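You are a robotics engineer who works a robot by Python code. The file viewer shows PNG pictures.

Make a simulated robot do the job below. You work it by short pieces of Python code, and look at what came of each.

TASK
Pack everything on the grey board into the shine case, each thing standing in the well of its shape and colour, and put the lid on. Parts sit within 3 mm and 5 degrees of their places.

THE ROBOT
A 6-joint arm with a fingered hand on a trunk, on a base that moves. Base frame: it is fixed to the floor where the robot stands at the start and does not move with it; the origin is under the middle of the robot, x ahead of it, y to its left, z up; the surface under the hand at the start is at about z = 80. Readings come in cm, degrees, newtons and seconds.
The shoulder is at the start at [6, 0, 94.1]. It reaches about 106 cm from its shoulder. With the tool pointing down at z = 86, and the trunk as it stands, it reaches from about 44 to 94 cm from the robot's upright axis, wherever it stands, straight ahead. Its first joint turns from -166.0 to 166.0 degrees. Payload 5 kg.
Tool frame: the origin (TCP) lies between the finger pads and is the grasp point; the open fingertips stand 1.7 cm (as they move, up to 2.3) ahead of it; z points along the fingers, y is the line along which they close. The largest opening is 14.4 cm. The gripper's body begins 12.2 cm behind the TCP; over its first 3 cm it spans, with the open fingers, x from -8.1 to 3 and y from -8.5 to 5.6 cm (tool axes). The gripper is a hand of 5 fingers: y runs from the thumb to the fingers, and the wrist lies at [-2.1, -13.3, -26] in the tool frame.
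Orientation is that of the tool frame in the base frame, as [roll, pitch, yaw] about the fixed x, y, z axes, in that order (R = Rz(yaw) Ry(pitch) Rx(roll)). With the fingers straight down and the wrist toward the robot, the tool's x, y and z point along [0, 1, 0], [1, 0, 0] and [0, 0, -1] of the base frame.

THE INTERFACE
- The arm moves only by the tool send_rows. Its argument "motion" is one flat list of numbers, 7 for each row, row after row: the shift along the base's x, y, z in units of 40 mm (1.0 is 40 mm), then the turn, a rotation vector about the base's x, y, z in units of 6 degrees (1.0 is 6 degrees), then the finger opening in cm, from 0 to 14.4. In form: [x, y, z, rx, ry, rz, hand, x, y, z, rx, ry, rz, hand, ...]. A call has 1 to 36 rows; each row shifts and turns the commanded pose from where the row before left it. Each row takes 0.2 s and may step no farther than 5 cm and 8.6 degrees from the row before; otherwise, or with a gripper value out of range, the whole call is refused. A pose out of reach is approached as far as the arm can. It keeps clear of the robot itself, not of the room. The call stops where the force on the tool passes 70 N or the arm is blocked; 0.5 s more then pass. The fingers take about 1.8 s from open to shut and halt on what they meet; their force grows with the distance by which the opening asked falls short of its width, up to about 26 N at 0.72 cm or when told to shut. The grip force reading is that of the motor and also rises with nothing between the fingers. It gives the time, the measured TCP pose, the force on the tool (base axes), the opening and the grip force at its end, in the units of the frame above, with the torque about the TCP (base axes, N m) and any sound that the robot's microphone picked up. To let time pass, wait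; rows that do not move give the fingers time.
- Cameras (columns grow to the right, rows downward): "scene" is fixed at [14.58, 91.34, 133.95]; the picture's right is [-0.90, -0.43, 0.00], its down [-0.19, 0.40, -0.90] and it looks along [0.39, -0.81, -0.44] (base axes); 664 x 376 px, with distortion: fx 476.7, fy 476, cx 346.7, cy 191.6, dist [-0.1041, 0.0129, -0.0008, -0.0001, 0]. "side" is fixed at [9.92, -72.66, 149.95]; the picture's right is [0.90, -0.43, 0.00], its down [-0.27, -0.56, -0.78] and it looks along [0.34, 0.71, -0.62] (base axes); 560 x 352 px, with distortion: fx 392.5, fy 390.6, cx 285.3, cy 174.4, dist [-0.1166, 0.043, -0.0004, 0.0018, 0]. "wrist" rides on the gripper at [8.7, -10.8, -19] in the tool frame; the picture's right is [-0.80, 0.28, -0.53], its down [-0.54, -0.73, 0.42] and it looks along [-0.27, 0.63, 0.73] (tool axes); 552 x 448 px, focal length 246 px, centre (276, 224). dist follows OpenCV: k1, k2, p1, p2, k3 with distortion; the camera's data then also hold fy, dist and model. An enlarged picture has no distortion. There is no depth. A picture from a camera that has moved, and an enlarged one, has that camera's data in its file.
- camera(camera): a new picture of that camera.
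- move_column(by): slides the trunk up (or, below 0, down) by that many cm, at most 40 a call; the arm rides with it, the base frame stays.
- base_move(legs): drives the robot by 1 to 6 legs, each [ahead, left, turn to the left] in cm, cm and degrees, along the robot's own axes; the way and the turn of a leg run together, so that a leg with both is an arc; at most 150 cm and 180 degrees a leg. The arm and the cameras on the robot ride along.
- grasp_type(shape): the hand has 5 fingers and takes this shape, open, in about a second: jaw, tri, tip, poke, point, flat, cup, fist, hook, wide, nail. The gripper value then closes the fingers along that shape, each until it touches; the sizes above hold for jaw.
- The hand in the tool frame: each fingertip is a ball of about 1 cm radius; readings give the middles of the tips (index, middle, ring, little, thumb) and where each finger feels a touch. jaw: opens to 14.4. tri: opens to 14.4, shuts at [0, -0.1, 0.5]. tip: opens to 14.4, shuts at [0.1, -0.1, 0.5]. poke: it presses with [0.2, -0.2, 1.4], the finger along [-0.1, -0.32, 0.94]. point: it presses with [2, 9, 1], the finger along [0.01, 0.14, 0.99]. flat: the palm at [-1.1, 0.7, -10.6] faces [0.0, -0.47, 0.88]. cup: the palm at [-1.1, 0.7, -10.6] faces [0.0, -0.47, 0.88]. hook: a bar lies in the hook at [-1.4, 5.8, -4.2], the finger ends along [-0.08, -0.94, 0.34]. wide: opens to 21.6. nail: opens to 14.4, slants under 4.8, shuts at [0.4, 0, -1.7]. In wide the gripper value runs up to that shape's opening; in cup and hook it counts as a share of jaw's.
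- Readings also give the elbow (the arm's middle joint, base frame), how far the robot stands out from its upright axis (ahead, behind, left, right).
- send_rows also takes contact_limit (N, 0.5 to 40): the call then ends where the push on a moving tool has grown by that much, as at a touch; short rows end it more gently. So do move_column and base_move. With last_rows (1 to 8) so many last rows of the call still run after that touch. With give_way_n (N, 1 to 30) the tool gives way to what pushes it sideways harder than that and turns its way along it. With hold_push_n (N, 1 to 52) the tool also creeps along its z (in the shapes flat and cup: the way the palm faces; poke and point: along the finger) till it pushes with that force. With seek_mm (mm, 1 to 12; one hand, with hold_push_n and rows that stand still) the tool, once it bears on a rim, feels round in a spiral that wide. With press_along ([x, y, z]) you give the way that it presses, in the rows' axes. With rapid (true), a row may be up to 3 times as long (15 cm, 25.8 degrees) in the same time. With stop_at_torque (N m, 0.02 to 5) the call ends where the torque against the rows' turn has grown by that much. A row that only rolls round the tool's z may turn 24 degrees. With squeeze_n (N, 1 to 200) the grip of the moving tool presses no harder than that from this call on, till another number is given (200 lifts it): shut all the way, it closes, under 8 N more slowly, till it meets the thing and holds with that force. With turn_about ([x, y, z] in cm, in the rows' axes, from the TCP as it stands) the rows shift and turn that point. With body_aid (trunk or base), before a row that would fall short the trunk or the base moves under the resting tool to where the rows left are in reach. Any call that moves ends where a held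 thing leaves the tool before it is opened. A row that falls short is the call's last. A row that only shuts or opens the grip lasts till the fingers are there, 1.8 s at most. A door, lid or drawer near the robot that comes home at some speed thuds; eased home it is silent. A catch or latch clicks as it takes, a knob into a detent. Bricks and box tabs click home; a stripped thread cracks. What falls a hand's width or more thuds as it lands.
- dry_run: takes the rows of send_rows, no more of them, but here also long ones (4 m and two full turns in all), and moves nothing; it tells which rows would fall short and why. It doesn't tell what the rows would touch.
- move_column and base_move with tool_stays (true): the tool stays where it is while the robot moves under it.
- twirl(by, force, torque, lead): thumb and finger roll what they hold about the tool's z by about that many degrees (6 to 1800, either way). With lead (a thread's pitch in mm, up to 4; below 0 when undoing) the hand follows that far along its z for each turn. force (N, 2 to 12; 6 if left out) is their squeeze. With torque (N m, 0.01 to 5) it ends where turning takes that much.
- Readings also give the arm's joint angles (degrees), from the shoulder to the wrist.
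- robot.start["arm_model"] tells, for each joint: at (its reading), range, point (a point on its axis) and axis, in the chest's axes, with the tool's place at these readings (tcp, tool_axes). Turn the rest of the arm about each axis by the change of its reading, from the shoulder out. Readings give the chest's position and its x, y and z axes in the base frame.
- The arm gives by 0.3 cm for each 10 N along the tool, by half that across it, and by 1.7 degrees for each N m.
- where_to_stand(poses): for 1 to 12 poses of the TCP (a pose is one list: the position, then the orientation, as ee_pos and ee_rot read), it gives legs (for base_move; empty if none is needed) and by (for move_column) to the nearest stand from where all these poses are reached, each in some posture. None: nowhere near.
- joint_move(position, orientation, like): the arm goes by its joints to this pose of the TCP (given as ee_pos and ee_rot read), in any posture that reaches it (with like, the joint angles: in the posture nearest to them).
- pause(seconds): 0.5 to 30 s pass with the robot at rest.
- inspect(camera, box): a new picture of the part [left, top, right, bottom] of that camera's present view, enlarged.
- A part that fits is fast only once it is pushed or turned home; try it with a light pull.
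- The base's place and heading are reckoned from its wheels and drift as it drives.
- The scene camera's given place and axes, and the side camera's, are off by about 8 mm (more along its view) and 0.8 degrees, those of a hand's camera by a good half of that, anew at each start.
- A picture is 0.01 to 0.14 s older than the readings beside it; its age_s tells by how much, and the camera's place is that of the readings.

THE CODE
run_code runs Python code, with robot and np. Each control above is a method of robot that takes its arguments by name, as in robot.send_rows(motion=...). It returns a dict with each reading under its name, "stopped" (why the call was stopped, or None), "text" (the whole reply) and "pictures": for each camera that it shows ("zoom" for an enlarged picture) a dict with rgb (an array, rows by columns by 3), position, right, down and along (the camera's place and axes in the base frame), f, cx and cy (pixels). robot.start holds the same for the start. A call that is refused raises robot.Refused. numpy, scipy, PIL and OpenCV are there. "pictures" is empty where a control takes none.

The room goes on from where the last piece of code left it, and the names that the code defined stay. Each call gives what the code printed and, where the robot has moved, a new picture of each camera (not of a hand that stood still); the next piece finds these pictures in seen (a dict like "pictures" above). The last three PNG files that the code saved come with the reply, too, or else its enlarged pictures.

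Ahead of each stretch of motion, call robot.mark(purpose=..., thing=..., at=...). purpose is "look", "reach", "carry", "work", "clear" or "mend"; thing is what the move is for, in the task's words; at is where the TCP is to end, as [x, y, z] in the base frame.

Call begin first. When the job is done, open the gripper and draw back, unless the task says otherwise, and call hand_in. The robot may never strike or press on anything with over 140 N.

Request:
begin()

```text
The code runs in /workdir/runs/start0.
clock: 0.0
ee_pos: [53.49, 5.89, 107.27]
ee_rot: [-179.9, 0.0, 89.9]
wrist_force: [0.1, -0.3, 0.0]
ft_torque: [0.01, -0.02, -0.02]
opening: 14.35
gripper_force: 0.1
shape: jaw
fingertips: [[0.9, 8.05, 0.4], [-1.57, 8.18, 0.55], [-3.92, 8.32, 0.05], [-6.04, 7.97, -2.59], [-0.06, -8.26, 0.31]]
joint angles: [-6.3, -17.1, 0.0, 106.7, -21.7, 62.8, -9.2]
elbow: [-0.62, -0.8, 129.17]
trunk travel left (down, up): [-35.0, 24.0]
robot x, y, heading: [-0.46, -0.05, -0.3]
stands out: [64.3, 31.9, 31.9, 31.9]
chest position: [0.06, 0.07, 94.09]
chest axes: [[1.0, 0.0, -0.0004], [0.0, 1.0, -0.0005], [0.0004, 0.0005, 1.0]]
at 0 s; pictures: scene, wrist, side
```

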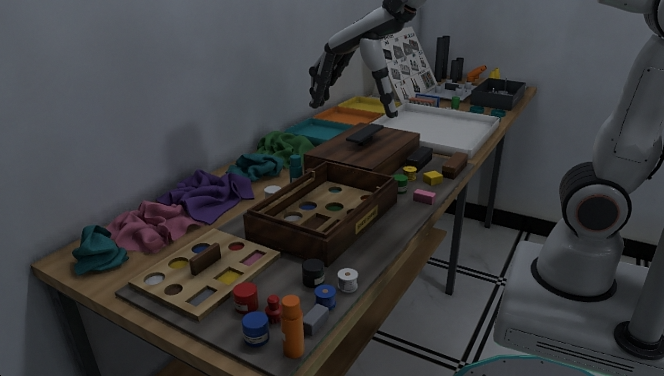

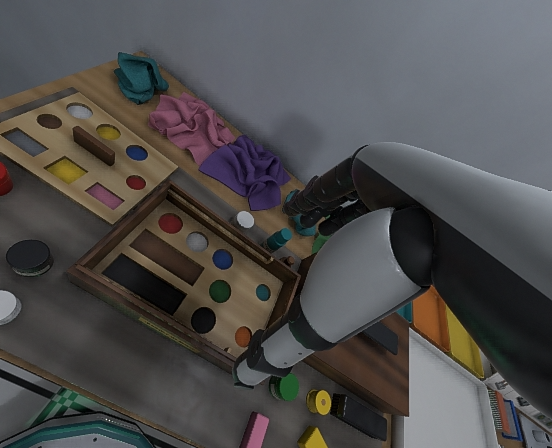

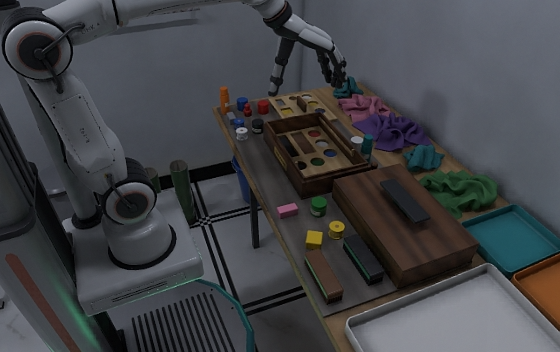

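```python
import numpy as np, cv2, json, os
from PIL import Image
print(os.getcwd())
print(robot.start.keys())
for k,v in robot.start.items():
    if k not in ('pictures','text'): print(k, v)
for k,p in robot.start['pictures'].items():
    print(k, {kk:(vv if kk!='rgb' else vv.shape) for kk,vv in p.items()})
r=robot.inspect(camera='scene', box=[100,200,380,376])
print(r['text'])
z=r['pictures']['zoom']; print({kk:(vv if kk!='rgb' else vv.shape) for kk,vv in z.items()})
r=robot.inspect(camera='scene', box=[230,110,490,270])
r=robot.inspect(camera='side', box=[260,160,480,320])
```

```text
/workdir/runs/start0
dict_keys(['stopped', 'text', 'clock', 'ee_pos', 'ee_rot', 'wrist_force', 'ft_torque', 'opening', 'gripper_force', 'shape', 'fingertips', 'joint angles', 'elbow', 'trunk travel left (down, up)', 'robot x, y, heading', 'stands out', 'chest position', 'chest axes', 'pictures', 'arm_model'])
stopped None
clock 0.0
ee_pos [53.49, 5.89, 107.27]
ee_rot [-179.9, 0.0, 89.9]
wrist_force [0.1, -0.3, 0.0]
ft_torque [0.01, -0.02, -0.02]
opening 14.35
gripper_force 0.1
shape jaw
fingertips [[0.9, 8.05, 0.4], [-1.57, 8.18, 0.55], [-3.92, 8.32, 0.05], [-6.04, 7.97, -2.59], [-0.06, -8.26, 0.31]]
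joint angles [-6.3, -17.1, 0.0, 106.7, -21.7, 62.8, -9.2]
elbow [-0.62, -0.8, 129.17]
trunk travel left (down, up) [-35.0, 24.0]
robot x, y, heading [-0.46, -0.05, -0.3]
stands out [64.3, 31.9, 31.9, 31.9]
chest position [0.06, 0.07, 94.09]
chest axes [[1.0, 0.0, -0.0004], [0.0, 1.0, -0.0005], [0.0004, 0.0005, 1.0]]
arm_model {'at': [-6.3, -17.07, 0.0, 106.65, -21.69, 62.83, -9.16], 'range': [[-164.0, 164.0], [-84.0, 118.0], [0.0, 0.0], [2.0, 147.0], [-164.0, 164.0], [-164.0, 164.0], [-172.0, 172.0]], 'point': [[5.97, -0.04, -17.14], [5.96, -0.05, 0.03], [2.86, -0.39, 10.17], [-0.65, -0.79, 34.99], [12.37, 0.64, 39.0], [40.1, 3.71, 39.22], [44.32, 3.71, 33.63]], 'axis': [[0.0004, 0.0005, -1.0], [-0.1098, 0.994, 0.0004], [0.0, 0.0, 0.0], [-0.1098, 0.994, 0.0004], [0.9939, 0.1098, 0.0077], [0.4112, 0.8551, -0.3158], [0.6022, 0.0005, -0.7983]], 'slides': [False, False, False, False, False, False, False], 'tcp': [53.45, 5.85, 13.2], 'tool_axes': [[-0.0001, 1.0, 0.0005], [1.0, 0.0001, 0.0005], [0.0005, 0.0005, -1.0]]}
scene {'position': array([ 14.58,  91.34, 133.95]), 'right': array([-0.9028, -0.4301,  0.    ]), 'down': array([-0.1895,  0.3977, -0.8977]), 'along': array([ 0.3861, -0.8105, -0.4405]), 'f': 476.7, 'cx': 346.7, 'cy': 191.6, 'fy': 476.0, 'dist': array([-1.041e-01,  1.290e-02, -8.000e-04, -1.000e-04,  0.000e+00]), 'model': 'radial', 'age_s': 0.044, 'rgb': (376, 664, 3)}
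wrist {'position': array([ 42.75,  14.82, 126.34]), 'right': array([ 0.2841, -0.7961,  0.5343]), 'down': array([-0.7261, -0.5425, -0.4224]), 'along': array([ 0.6262, -0.2679, -0.7323]), 'f': 245.7, 'cx': 276.0, 'cy': 224.0, 'age_s': 0.018, 'rgb': (448, 552, 3)}
side {'position': array([  9.92, -72.66, 149.95]), 'right': array([ 0.9031, -0.4295,  0.    ]), 'down': array([-0.2672, -0.5618, -0.7829]), 'along': array([ 0.3362,  0.7071, -0.6221]), 'f': 392.5, 'cx': 285.3, 'cy': 174.4, 'fy': 390.6, 'dist': array([-0.1166,  0.043 , -0.0004,  0.0018,  0.    ]), 'model': 'radial', 'age_s': 0.023, 'rgb': (352, 560, 3)}
2.03 times; it has an f, cx and cy of its own
{'position': array([ 14.58,  91.34, 133.95]), 'right': array([-0.9028, -0.4301,  0.    ]), 'down': array([-0.1895,  0.3977, -0.8977]), 'along': array([ 0.3861, -0.8105, -0.4405]), 'f': 968.9, 'cx': 560.1, 'cy': -17.1, 'age_s': 0.044, 'rgb': (377, 664, 3)}
at 0 s; pictures: 002_zoom.png, 003_zoom.png, 004_zoom.png
```

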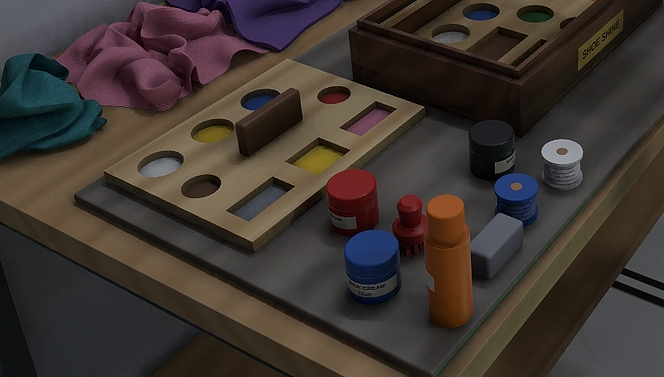

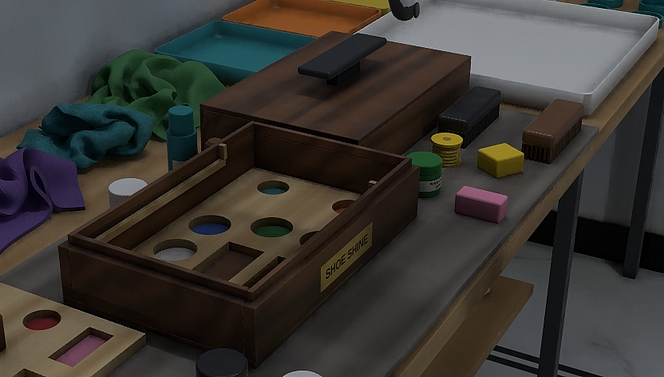

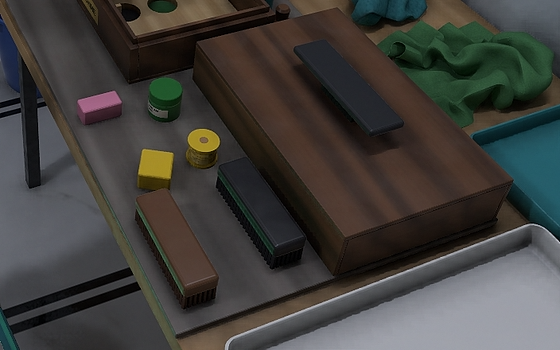

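```python
def zoom(cam, box, name=None, scale=1, gain=1.0):
    r=robot.inspect(camera=cam, box=[int(b) for b in box])
    z=r['pictures']['zoom']
    if name:
        im=z['rgb'].astype(np.float32)
        im=np.clip(255*(im/255*gain)**0.75,0,255).astype(np.uint8)
        if scale!=1: im=cv2.resize(im,None,fx=scale,fy=scale,interpolation=cv2.INTER_CUBIC)
        Image.fromarray(im).save(name)
    return z
Z={}
Z['w1']=zoom('wrist',[60,170,330,390],'a.png',2,1.3)
Z['s1']=zoom('side',[250,90,400,200],'b.png',2,1.3)
Z['w2']=zoom('wrist',[0,70,200,240],'c.png',2,1.3)
for k in Z: print(k,{kk:(vv if kk!='rgb' else vv.shape) for kk,vv in Z[k].items()})
```

```text
w1 {'position': array([ 42.75,  14.82, 126.34]), 'right': array([ 0.2841, -0.7961,  0.5343]), 'down': array([-0.7261, -0.5425, -0.4224]), 'along': array([ 0.6262, -0.2679, -0.7323]), 'f': 500.4, 'cx': 440.9, 'cy': 110.0, 'age_s': 0.018, 'rgb': (448, 552, 3)}
s1 {'position': array([  9.92, -72.66, 149.95]), 'right': array([ 0.9031, -0.4295,  0.    ]), 'down': array([-0.2672, -0.5618, -0.7829]), 'along': array([ 0.3362,  0.7071, -0.6221]), 'f': 1227.2, 'cx': 153.9, 'cy': 268.8, 'age_s': 0.023, 'rgb': (350, 560, 3)}
w2 {'position': array([ 42.75,  14.82, 126.34]), 'right': array([ 0.2841, -0.7961,  0.5343]), 'down': array([-0.7261, -0.5425, -0.4224]), 'along': array([ 0.6262, -0.2679, -0.7323]), 'f': 647.5, 'cx': 727.3, 'cy': 405.8, 'age_s': 0.018, 'rgb': (448, 552, 3)}
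at 0 s; pictures: a.png, b.png, c.png
```

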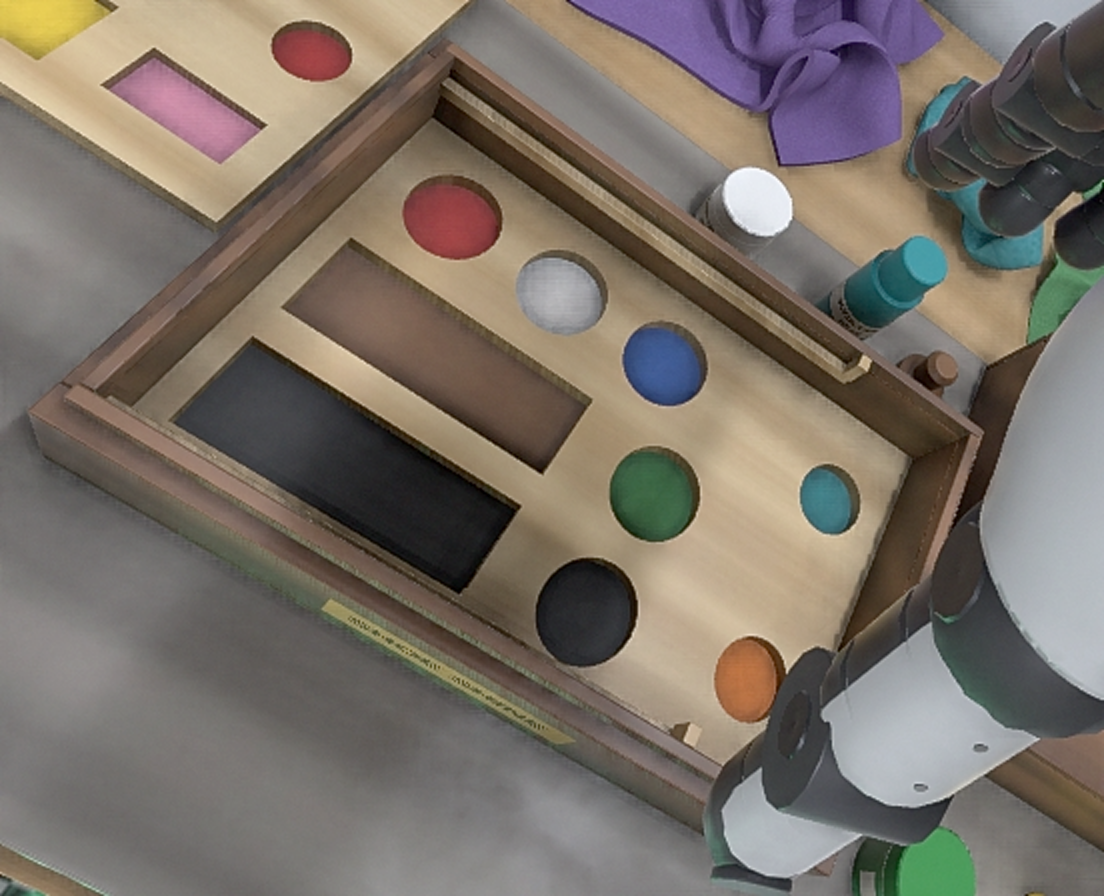

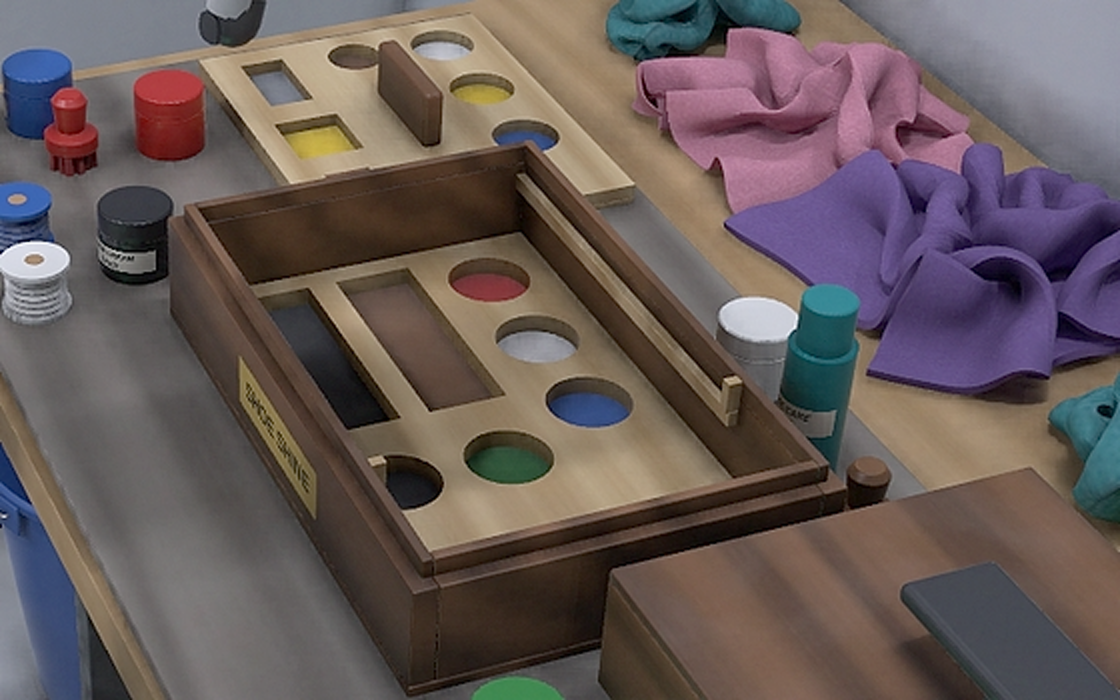

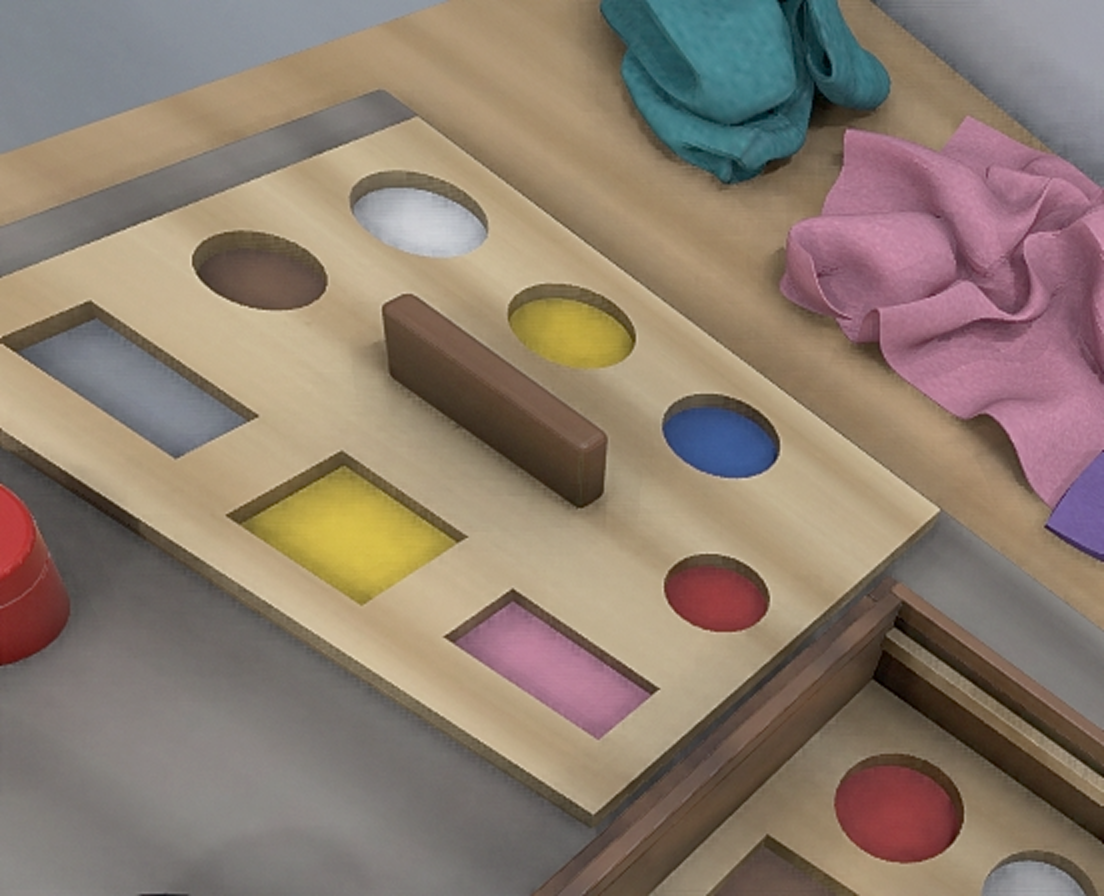

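```python
import time, pickle
t=time.time()
for box in ([300,150,410,212],[300,150,355,181],[300,150,400,250]):
    r=robot.inspect(camera='scene', box=box); z=r['pictures']['zoom']; print(r['text'], z['f'],z['cx'],z['cy'],z['rgb'].shape)
for box in ([300,150,393,208],):
    r=robot.inspect(camera='side', box=box); z=r['pictures']['zoom']; print(r['text'], z['f'],z['cx'],z['cy'],z['rgb'].shape)
for box in ([100,200,192,274],):
    r=robot.inspect(camera='wrist', box=box); z=r['pictures']['zoom']; print(r['text'], z['f'],z['cx'],z['cy'],z['rgb'].shape)
print(time.time()-t)
print(os.cpu_count())
```

```text
6.02 times; it has an f, cx and cy of its own 2871.6 281.5 252.5 (377, 664, 3)
12.07 times; it has an f, cx and cy of its own 5752.5 563.9 504.0 (377, 664, 3)
3.75 times; it has an f, cx and cy of its own 1788.3 319.4 156.3 (377, 664, 3)
5.95 times; it has an f, cx and cy of its own 2337.0 -87.1 147.1 (350, 560, 3)
6.00 times; it has an f, cx and cy of its own 1474.3 1056.0 146.0 (448, 552, 3)
2.6692750453948975
2
at 0 s; pictures: 010_zoom.png, 011_zoom.png, 012_zoom.png
```

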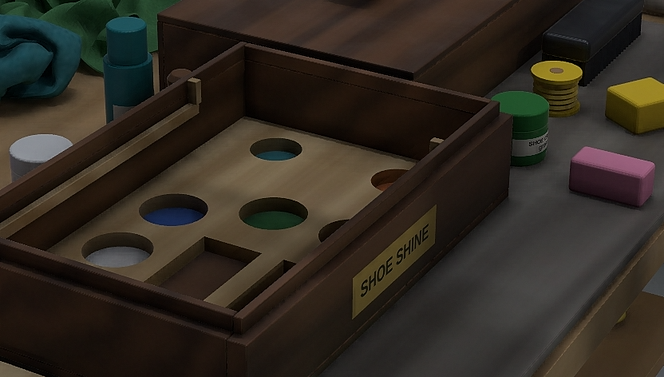

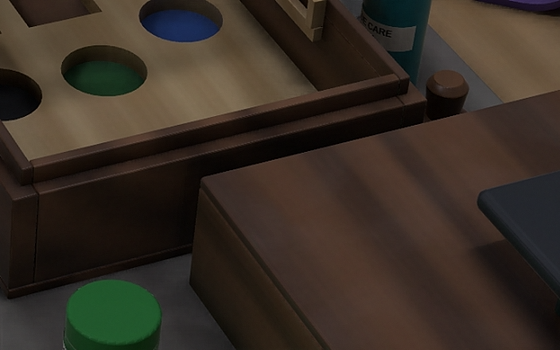

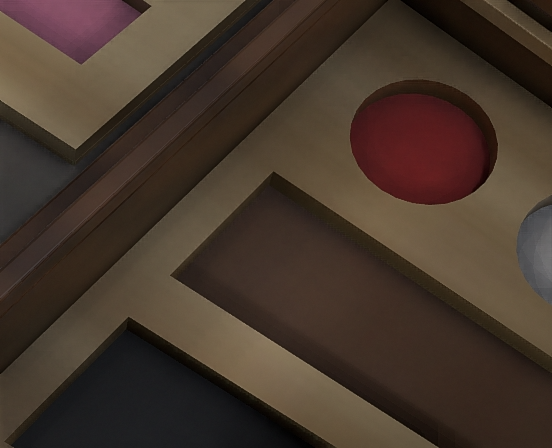

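```python
lib = r'''
import numpy as np, cv2, time, pickle
from PIL import Image
from scipy.spatial.transform import Rotation as Rot
from scipy.optimize import least_squares
SZ={'scene':(664,376),'side':(560,352),'wrist':(552,448)}
def Rrpy(r): return Rot.from_euler('xyz',r,degrees=True).as_matrix()
def rpy(R): return Rot.from_matrix(R).as_euler('xyz',degrees=True)
def mosaic(robot,cam,box,k=6):
    W,H=SZ[cam]; tw,th=int(W/k),int(H/k)
    x0,y0,x1,y1=[int(round(b)) for b in box]
    x0=max(0,x0);y0=max(0,y0);x1=min(W,x1);y1=min(H,y1)
    ov=3 if cam=='wrist' else 6
    nx=max(1,int(np.ceil((x1-x0-ov)/(tw-ov)))); ny=max(1,int(np.ceil((y1-y0-ov)/(th-ov))))
    xs=np.linspace(x0,x1-tw,nx) if nx>1 else [min(max(0,(x0+x1-tw)/2),W-tw)]
    ys=np.linspace(y0,y1-th,ny) if ny>1 else [min(max(0,(y0+y1-th)/2),H-th)]
    tiles=[]
    for y in ys:
        for x in xs:
            x=int(round(x));y=int(round(y))
            tiles.append(robot.inspect(camera=cam,box=[x,y,x+tw,y+th])['pictures']['zoom'])
    f=float(np.mean([t['f'] for t in tiles]))
    ext=np.array([[(0-t['cx'])/t['f'],(0-t['cy'])/t['f'],(t['rgb'].shape[1]-t['cx'])/t['f'],(t['rgb'].shape[0]-t['cy'])/t['f']] for t in tiles])
    cx=-ext[:,0].min()*f; cy=-ext[:,1].min()*f
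    Wm=int(np.ceil(ext[:,2].max()*f+cx)); Hm=int(np.ceil(ext[:,3].max()*f+cy))
    acc=np.zeros((Hm,Wm,3),np.float32); wt=np.zeros((Hm,Wm),np.float32)
    for t in tiles:
        s=f/t['f']; h,w=t['rgb'].shape[:2]
        # index coords: u_idx = u-0.5
        M=np.array([[s,0,cx-0.5-s*(t['cx']-0.5)],[0,s,cy-0.5-s*(t['cy']-0.5)]])
        m=np.zeros((h,w),np.float32); m[1:-1,1:-1]=1
        mw=cv2.warpAffine(m,M,(Wm,Hm))
        acc+=cv2.warpAffine(t['rgb'].astype(np.float32),M,(Wm,Hm),flags=cv2.INTER_CUBIC,borderMode=cv2.BORDER_REPLICATE)*mw[...,None]; wt+=mw
    im=np.clip(acc/np.maximum(wt,1e-3)[...,None],0,255).astype(np.uint8)
    t=tiles[0]
    return dict(cam=cam,rgb=im,f=f,cx=cx,cy=cy,position=np.array(t['position']),right=np.array(t['right']),down=np.array(t['down']),along=np.array(t['along']))
def bright(im,gain=1.3,g=0.75):
    return np.clip(255*(np.clip(im.astype(np.float32)/255*gain,0,1))**g,0,255).astype(np.uint8)
def crop(P,box,name=None,scale=1,gain=1.4,grid=50,im=None):
    x0,y0,x1,y1=[int(b) for b in box]
    src=P['rgb'] if im is None else im
    x0=max(0,x0);y0=max(0,y0)
    c=bright(src[y0:y1,x0:x1],gain) if gain else src[y0:y1,x0:x1].copy()
    if scale!=1: c=cv2.resize(c,None,fx=scale,fy=scale,interpolation=cv2.INTER_CUBIC if scale>1 else cv2.INTER_AREA)
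    c=np.ascontiguousarray(c)
    if grid:
        for x in range((x0//grid+1)*grid,x1,grid):
            X=int((x-x0)*scale); cv2.line(c,(X,0),(X,8),(255,255,0),1); cv2.putText(c,str(x),(X-14,20),0,0.35,(255,255,0),1)
        for y in range((y0//grid+1)*grid,y1,grid):
            Y=int((y-y0)*scale); cv2.line(c,(0,Y),(8,Y),(255,255,0),1); cv2.putText(c,str(y),(10,Y+4),0,0.35,(255,255,0),1)
    if name: Image.fromarray(c).save(name)
    return c
'''
open('lib.py','w').write(lib)
exec(lib)
t=time.time()
M0={}
M0['scene']=mosaic(robot,'scene',[100,60,500,376])
M0['side']=mosaic(robot,'side',[205,30,490,330])
M0['wrist']=mosaic(robot,'wrist',[0,70,420,448])
print(time.time()-t)
for k,m in M0.items():
    print(k,m['rgb'].shape,m['f'],m['cx'],m['cy'])
    crop(m,[0,0,m['rgb'].shape[1],m['rgb'].shape[0]],k+'0.png',0.6,grid=200)
pickle.dump(M0,open('M0.pkl','wb'))
```

```text
71.33100628852844
scene (1929, 2442, 3) 2779.3833333333337 1513.1212184739268 798.3060015134035
side (1820, 1726, 3) 2269.0958333333333 484.5776385602239 873.9494300585657
wrist (2271, 2521, 3) 1474.3000000000004 1656.0000000000005 926.0000000000002
at 0 s; pictures: scene0.png, side0.png, wrist0.png
```

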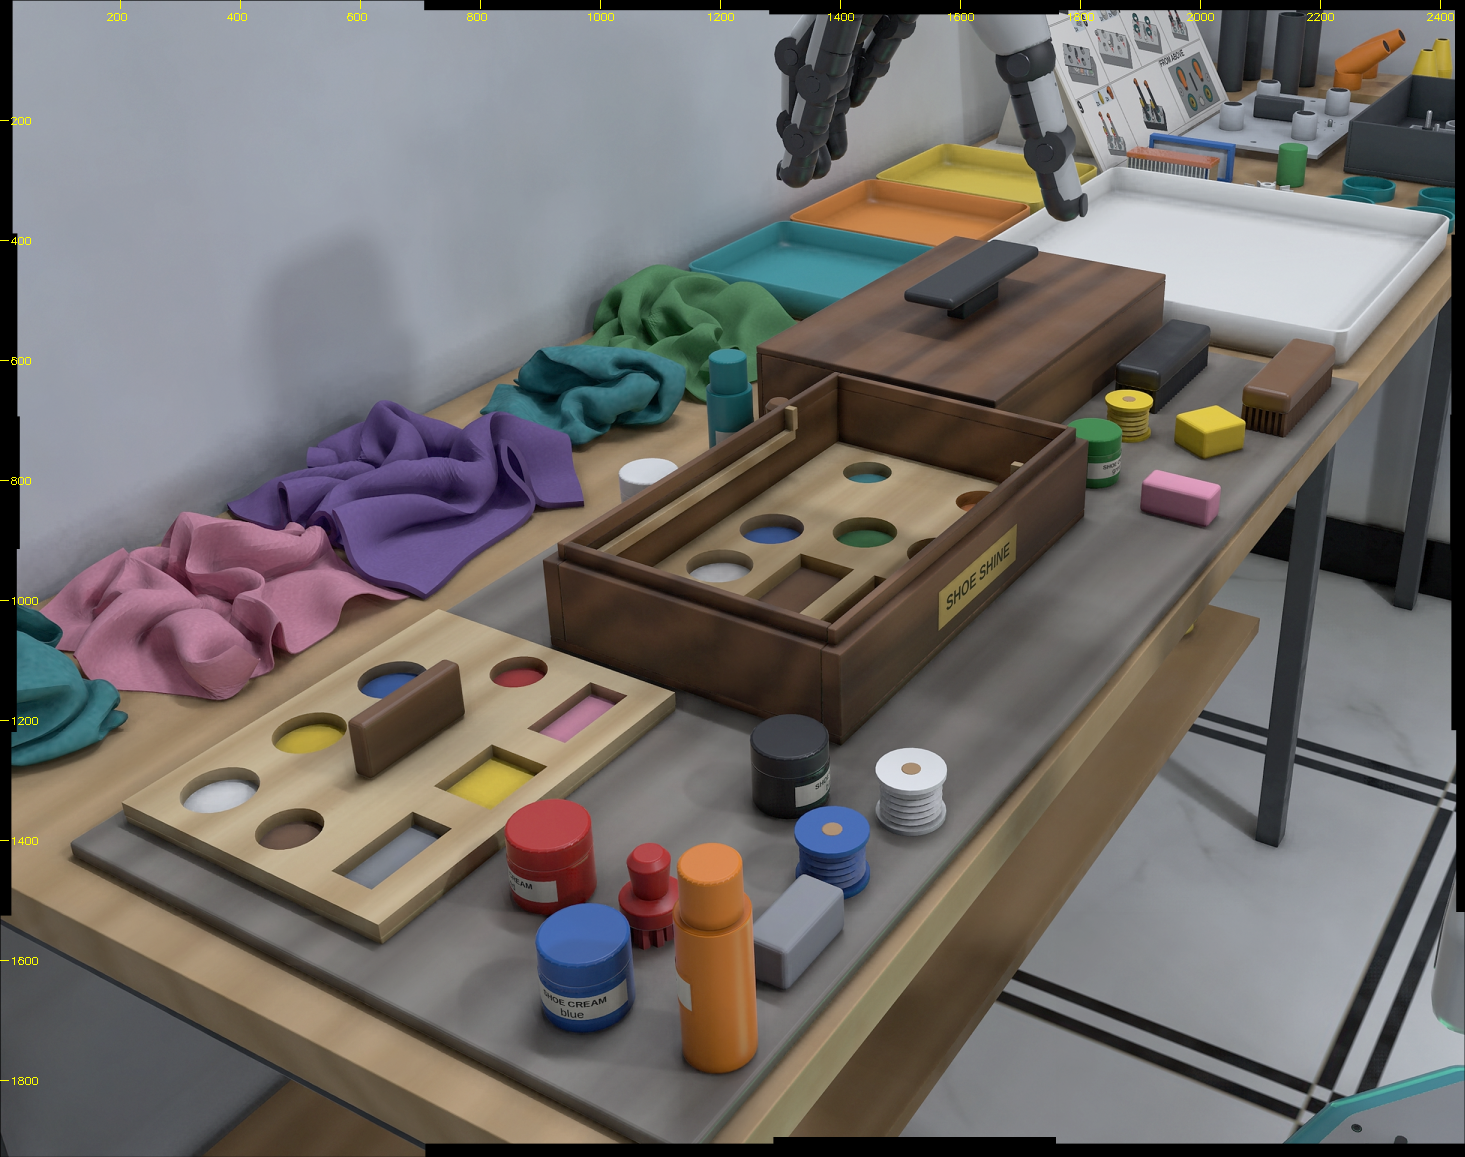

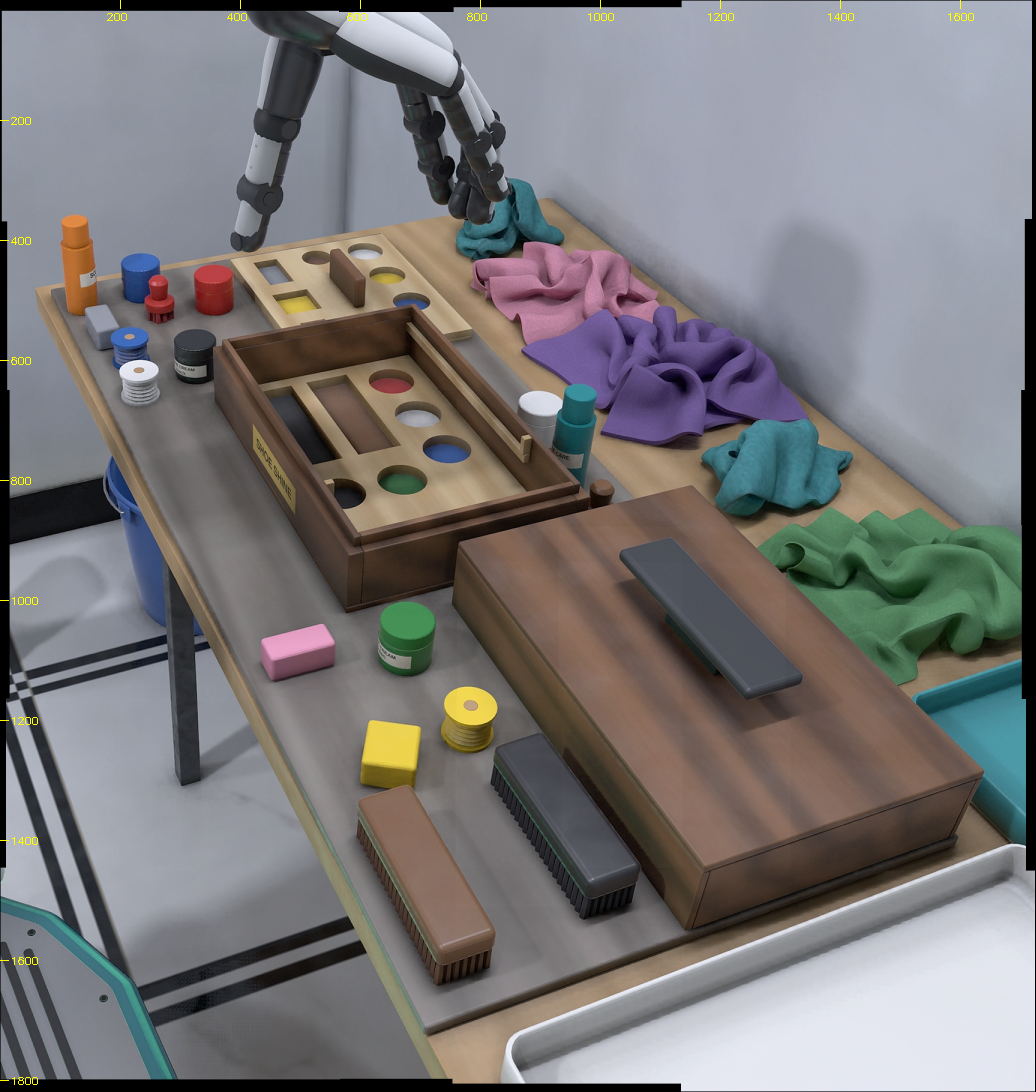

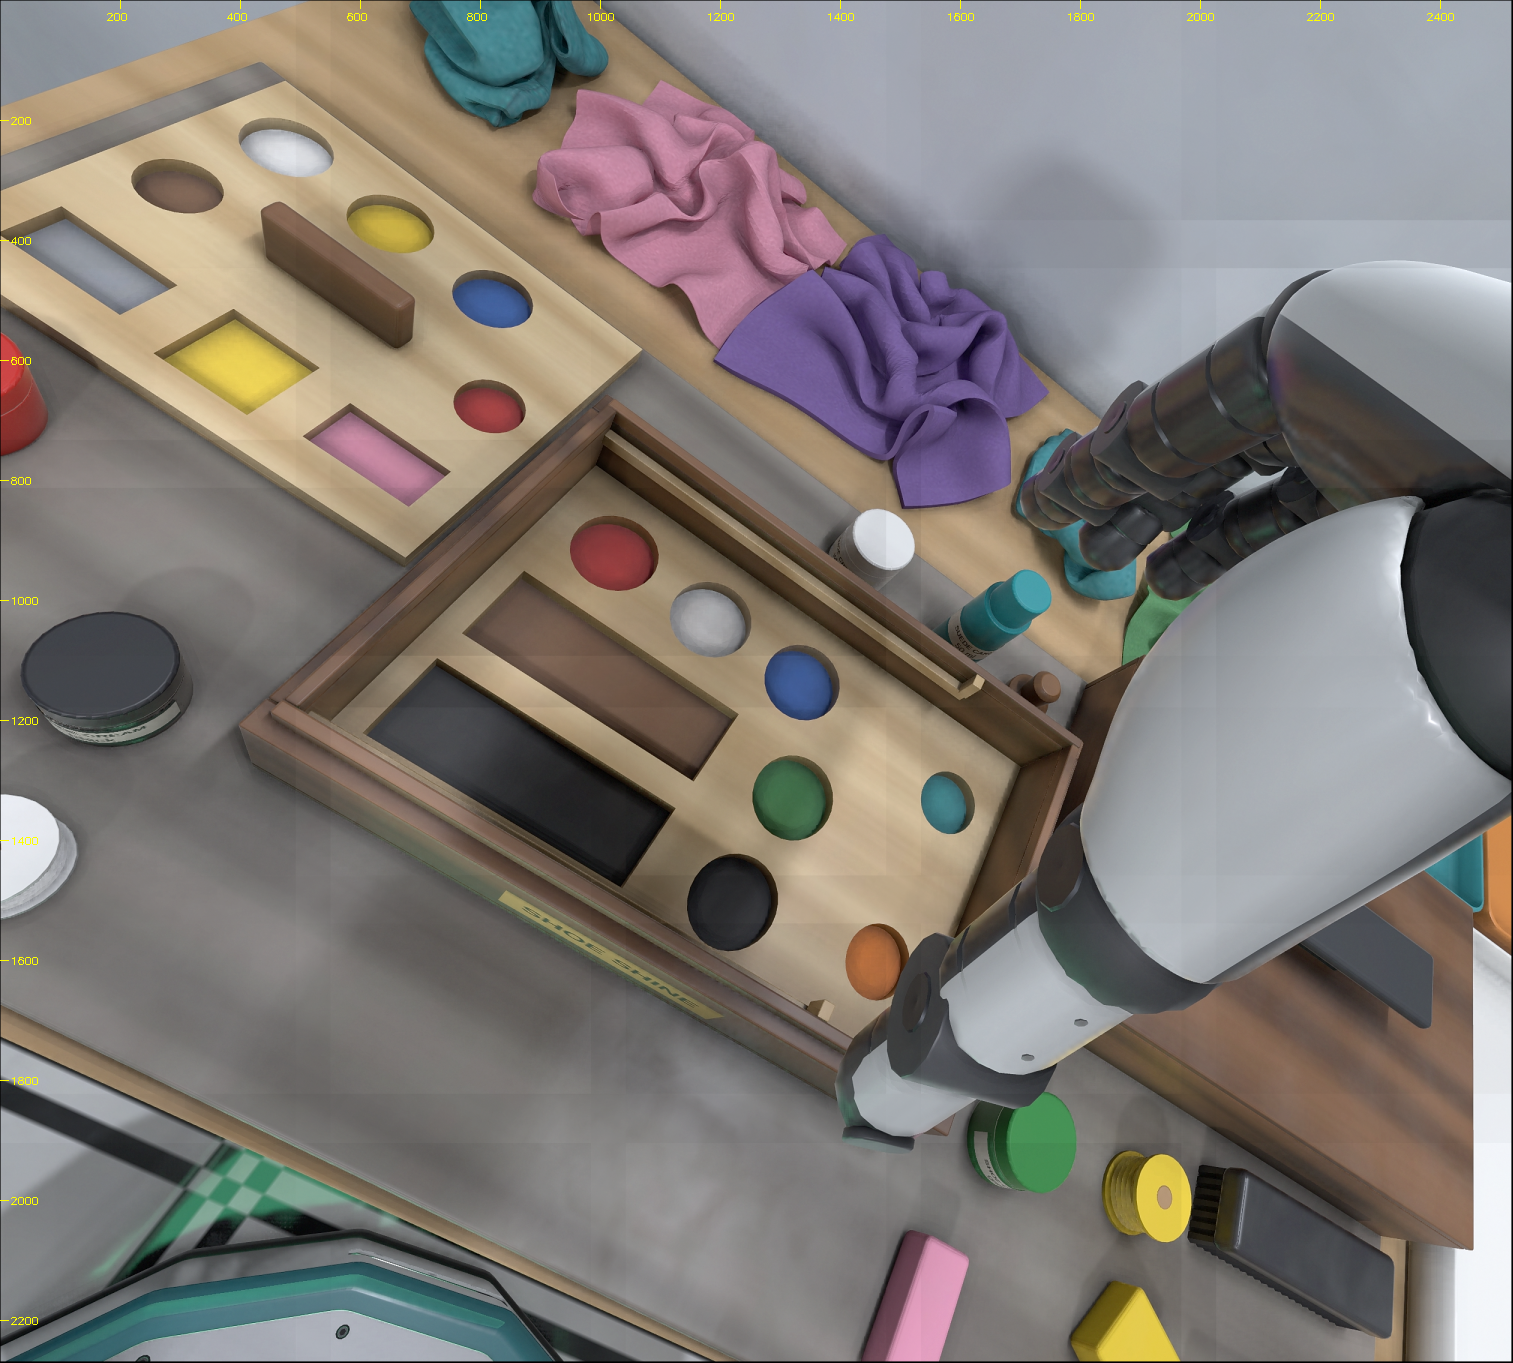

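```python
obs={'scene':dict(
 T_pp=(122,803),T_pm=(439,610),T_mm=(675,693),T_mp=(380,925),
 tw=(220,789),ty=(309,732),tr=(519,671),tbr=(290,828),
 g_pm=(415,813),g_mm=(451,828),g_mp=(372,889),g_pp=(333,872),
 y_pm=(493,745),y_mm=(547,765),y_mp=(491,809),y_pp=(435,788),
 p_pm=(592,683),p_mm=(627,696),p_mp=(564,742),p_pp=(528,729),
 cw=(720,565),cb=(772,528),cg=(865,531),ct=(867,472),
 br_pm=(801,555),br_mm=(853,570),bk_pm=(876,576),
 C_pm=(836,373),C_mm=(1075,429),C_mp=(836,630),C_pp=(558,543),
 L_pp=(757,346),L_pm=(955,237),L_mm=(1165,274),L_mp=(996,401),
 sw=(911,768),sb=(832,829),sy=(1129,399),B_pp=(73,845),B_mm=(1358,381),
 jk=(790,735),jr=(549,820),jb=(584,931),jw=(649,470),jg=(1095,430),bo=(710,862),bt=(728,355),dr=(649,851),db=(779,402)),
'side':dict(T_mp=(231,259),T_pp=(391,234),T_pm=(472,329),tw=(365,251),ty=(387,275),
 g_mp=(253,263),g_pp=(277,259),g_pm=(293,281),g_mm=(268,285),
 cr=(391,381),cw=(418,414),cb=(447,449),cg=(402,480),
 br_mp=(308,385),br_pp=(347,375),br_pm=(399,445),br_mm=(358,455),bk_pp=(297,387),bk_pm=(338,459),
 C_mp=(223,340),C_pp=(415,305),C_pm=(580,486),C_mm=(360,536),
 L_mp=(457,543),L_pp=(692,486),L_pm=(984,772),L_mm=(706,868),
 sw=(139,370),sb=(129,336),sy=(471,705),B_mm=(426,1029),B_mp=(51,290),B_pm=(957,836),
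 jk=(194,341),jr=(213,274),jb=(140,263),jw=(540,403),jg=(408,621),bo=(75,220),bt=(580,392),dr=(158,280),db=(602,485)),
'wrist':dict(T_pp=(286,81),T_pm=(642,349),T_mm=(404,558),tw=(286,147),ty=(390,224),tb=(492,299),tr=(489,406),tbr=(177,186),
 g_pp=(62,207),g_pm=(176,285),g_mm=(120,314),y_pp=(235,310),y_pm=(319,368),y_mm=(248,414),y_mp=(155,353),
 p_pp=(350,404),p_pm=(450,472),p_mm=(409,506),p_mp=(304,436),
 cr=(614,553),cw=(710,619),cb=(802,683),cg=(792,797),ck=(732,902),ct=(948,802),co=(877,961),
 br_pp=(524,571),br_pm=(738,714),br_mm=(694,780),br_mp=(463,633),bk_pp=(437,659),bk_pm=(675,808),bk_mm=(622,886),bk_mp=(366,735),
 C_pp=(611,397),C_pm=(1082,743),C_mp=(270,701),L_mm=(1473,1249),sy=(1164,1197),B_pp=(260,62),
 jk=(101,664),jw=(884,539),jg=(1042,1142),bt=(1031,592),db=(1047,687))}
obs={c:{k:np.array(v)/0.6 for k,v in o.items()} for c,o in obs.items()}
def camR(P):
    R=np.stack([P['right'],P['down'],P['along']],1); U,_,V=np.linalg.svd(R); return U@V
def proj0(P,X,d=np.zeros(6)):
    R=camR(P)@Rot.from_rotvec(np.radians(d[3:])).as_matrix(); c=P['position']+camR(P)@d[:3]
    q=(np.atleast_2d(X)-c)@R
    return np.stack([P['f']*q[:,0]/q[:,2]+P['cx'],P['f']*q[:,1]/q[:,2]+P['cy']],1)
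cams=['scene','side','wrist']
names=sorted({k for o in obs.values() for k in o})
def zgroup(k):
    if k[:2] in('T_','g_','y_','p_') or k in('tw','ty','tb','tr','tbr'): return 'tray'
    if k[:3] in('br_','bk_') or k in('cr','cw','cb','cg','ck','ct','co'): return 'plate'
    if k[:2]=='C_': return 'rim'
    if k[:2]=='L_': return 'lid'
    if k[:2]=='B_': return 'board'
    return k
groups=sorted({zgroup(k) for k in names})
def unpack(x):
    d={c:x[6*i:6*i+6] for i,c in enumerate(cams)}
    zs=dict(zip(groups,x[18:18+len(groups)]))
    xy=x[18+len(groups):].reshape(-1,2)
    return d,{k:np.r_[xy[i],zs[zgroup(k)]] for i,k in enumerate(names)}
def res(x):
    d,pts=unpack(x); r=[]
    for c in cams:
        ks=list(obs[c]); r.append((proj0(M0[c],np.array([pts[k] for k in ks]),d[c])-np.array([obs[c][k] for k in ks])).ravel()/1.5)
        s=0.55 if c=='wrist' else 1
        r.append(d[c]/(s*np.array([.5,.5,.8,.5,.5,.5])))
    return np.concatenate(r)
x0=np.r_[np.zeros(18),np.full(len(groups),83.),np.tile([60,0.],len(names))]
s=least_squares(res,x0); s=least_squares(res,s.x,loss='soft_l1')
d0,pts0=unpack(s.x)
np.set_printoptions(precision=2,suppress=True,linewidth=160)
print(d0)
for k in names: print(k,pts0[k],[ (c,np.round(proj0(M0[c],pts0[k],d0[c])[0]-obs[c][k],1).tolist()) for c in cams if k in obs[c]])
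```

```text
{'scene': array([-0.22, -0.28,  0.5 ,  0.09,  0.18, -0.2 ]), 'side': array([ 0.39, -0.3 , -1.67,  0.01,  0.55, -0.24]), 'wrist': array([-0.33,  0.15, -0.04,  0.14, -0.22,  0.22])}
B_mm [ 35.66 -39.21  81.24] [('scene', [0.2, 1.3]), ('side', [0.3, 0.1])]
B_mp [42.95 51.63 81.24] [('side', [0.0, 0.0])]
B_pm [ 73.52 -42.07  81.24] [('side', [0.0, 0.0])]
B_pp [80.7  48.63 81.24] [('scene', [-0.8, -2.7]), ('wrist', [-0.9, 1.1])]
C_mm [48.5  -5.9  88.09] [('scene', [-2.8, -2.1]), ('side', [-6.6, 2.1])]
C_mp [50.94 24.24 88.09] [('scene', [-8.1, 0.7]), ('side', [0.6, -1.8]), ('wrist', [0.1, 3.2])]
C_pm [67.27 -7.58 88.09] [('scene', [0.6, -1.4]), ('side', [0.2, -1.4]), ('wrist', [-0.2, 0.0])]
C_pp [69.72 22.63 88.09] [('scene', [-1.7, 1.6]), ('side', [-1.9, -2.3]), ('wrist', [1.2, 1.9])]
L_mm [ 52.98 -40.42  87.51] [('scene', [-0.2, 0.3]), ('side', [0.8, -0.3]), ('wrist', [-0.5, 0.7])]
L_mp [55.37 -9.01 87.51] [('scene', [0.5, 0.5]), ('side', [0.5, -0.5])]
L_pm [ 73.18 -42.    87.51] [('scene', [0.0, -0.6]), ('side', [-0.1, -0.1])]
L_pp [ 75.73 -10.78  87.51] [('scene', [0.1, 0.3]), ('side', [0.1, -0.0])]
T_mm [60.02 25.76 82.5 ] [('scene', [0.8, -0.8]), ('wrist', [-0.2, -0.7])]
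T_mp [61.8  47.72 82.5 ] [('scene', [-0.5, -0.6]), ('side', [-1.7, 1.5])]
T_pm [77.79 24.32 82.5 ] [('scene', [-0.6, -0.5]), ('side', [0.6, -0.1]), ('wrist', [-0.7, 1.1])]
T_pp [79.61 46.28 82.5 ] [('scene', [-0.4, -0.9]), ('side', [-14.8, -0.1]), ('wrist', [0.2, 0.1])]
bk_mm [51.69  9.99 82.92] [('wrist', [0.0, 0.0])]
bk_mp [52.58 22.02 82.92] [('wrist', [0.0, -0.0])]
bk_pm [55.6   9.65 82.92] [('scene', [-1.0, -1.5]), ('side', [6.8, -0.3]), ('wrist', [-1.3, 1.5])]
bk_pp [56.6  21.82 82.92] [('side', [-9.7, -0.9]), ('wrist', [0.7, -0.2])]
bo [44.67 46.4  91.12] [('scene', [-0.4, -0.3]), ('side', [-1.2, 1.0])]
br_mm [57.19  9.54 82.92] [('scene', [0.8, -1.9]), ('side', [1.8, -0.1]), ('wrist', [-1.2, -0.2])]
br_mp [58.14 21.69 82.92] [('side', [-2.1, -2.8]), ('wrist', [0.6, 0.0])]
br_pm [61.1   9.26 82.92] [('scene', [-0.2, -1.9]), ('side', [2.2, 1.0]), ('wrist', [-2.3, 0.3])]
br_pp [62.14 21.4  82.92] [('side', [-1.1, 0.2]), ('wrist', [0.3, -0.3])]
bt [71.81 -0.34 91.18] [('scene', [0.7, 1.1]), ('side', [-0.5, 0.1]), ('wrist', [0.9, -1.1])]
cb [64.46  7.02 82.92] [('scene', [0.6, 0.8]), ('side', [-0.4, 1.2]), ('wrist', [0.4, -1.1])]
cg [58.75  4.81 82.92] [('scene', [0.2, 1.7]), ('side', [-0.2, 0.1]), ('wrist', [0.5, -0.2])]
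ck [53.1   5.25 82.92] [('wrist', [-0.0, 0.0])]
co [53.64 -2.55 82.92] [('wrist', [-0.0, 0.0])]
cr [65.38 18.66 82.92] [('side', [-0.2, 1.0]), ('wrist', [-0.0, -0.3])]
ct [62.68 -3.31 82.92] [('scene', [0.2, 0.1]), ('wrist', [0.0, -0.2])]
cw [64.93 12.87 82.92] [('scene', [-0.2, 1.5]), ('side', [-0.4, 0.5]), ('wrist', [0.5, -0.1])]
db [71.02 -5.78 85.68] [('scene', [0.9, 1.4]), ('side', [-1.2, 0.3]), ('wrist', [1.8, -2.4])]
dr [51.29 41.3  85.68] [('scene', [0.5, 0.4]), ('side', [1.5, -1.3])]
g_mm [63.38 40.78 82.5 ] [('scene', [0.8, 1.0]), ('side', [4.6, 0.6]), ('wrist', [-0.1, -0.4])]
g_mp [63.78 45.98 82.5 ] [('scene', [0.2, 0.5]), ('side', [0.8, 0.3])]
g_pm [65.89 40.56 82.5 ] [('scene', [-1.5, -1.1]), ('side', [0.7, 0.7]), ('wrist', [-0.8, 1.5])]
g_pp [66.37 45.74 82.5 ] [('scene', [-0.2, -2.3]), ('side', [-1.0, 0.7]), ('wrist', [-0.3, -0.3])]
jb [51.26 46.44 85.11] [('scene', [0.4, 0.3]), ('side', [1.0, -1.0])]
jg [ 49.24 -12.69  85.05] [('scene', [-0.5, -0.7]), ('side', [-0.5, 0.6]), ('wrist', [-0.2, -0.0])]
jk [50.35 29.83 85.09] [('scene', [1.6, 0.8]), ('side', [0.9, -1.4]), ('wrist', [0.1, -0.4])]
jr [57.1  40.96 85.24] [('scene', [0.5, 0.5]), ('side', [1.4, -1.5])]
jw [73.85  7.03 85.19] [('scene', [0.7, 0.4]), ('side', [0.9, -0.7]), ('wrist', [-0.2, -0.1])]
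p_mm [62.29 27.16 82.5 ] [('scene', [0.1, -1.3]), ('wrist', [-0.4, -0.2])]
p_mp [62.74 32.36 82.5 ] [('scene', [0.9, 0.3]), ('wrist', [0.2, -0.9])]
p_pm [64.82 26.94 82.5 ] [('scene', [-0.8, -1.0]), ('wrist', [-0.4, 0.7])]
p_pp [65.26 32.15 82.5 ] [('scene', [0.3, -1.1]), ('wrist', [-0.3, -0.4])]
sb [45.52 34.59 84.18] [('scene', [-0.0, -0.0]), ('side', [-0.1, 0.1])]
sw [44.23 28.52 84.15] [('scene', [-0.0, -0.0]), ('side', [-0.1, 0.1])]
sy [ 49.46 -21.07  84.2 ] [('scene', [-0.2, -1.3]), ('side', [-0.5, 0.7]), ('wrist', [-0.3, -0.2])]
tb [74.95 31.61 82.5 ] [('wrist', [0.0, -0.0])]
tbr [70.45 44.25 82.5 ] [('scene', [0.4, 2.2]), ('wrist', [0.6, -0.3])]
tr [69.14 27.84 82.5 ] [('scene', [-0.1, 1.8]), ('wrist', [0.5, 0.2])]
tw [75.93 43.41 82.5 ] [('scene', [0.1, 2.5]), ('side', [0.2, 0.5]), ('wrist', [0.5, -0.0])]
ty [75.47 37.62 82.5 ] [('scene', [0.7, 2.5]), ('side', [0.3, 0.6]), ('wrist', [0.5, -0.8])]
y_mm [62.3  34.49 82.5 ] [('scene', [0.0, 1.3]), ('wrist', [0.4, 0.1])]
y_mp [62.61 38.69 82.5 ] [('scene', [-0.1, 0.3]), ('wrist', [0.1, 0.1])]
y_pm [66.02 34.19 82.5 ] [('scene', [-0.5, -0.6]), ('wrist', [-0.3, 0.5])]
y_pp [66.4  38.36 82.5 ] [('scene', [0.3, -3.9]), ('wrist', [-0.6, -0.6])]
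at 0 s; pictures: none, as the robot has not moved
```

```python
crop(M0['side'],[340,490,1020,1040],'a.png',2,2.0)
crop(M0['scene'],[880,560,1860,1260],'b.png',1.5,2.2)
crop(M0['scene'],[800,1160,1620,1820],'c.png',1.7,1.8)
```

```text
at 0 s; pictures: a.png, b.png, c.png
```

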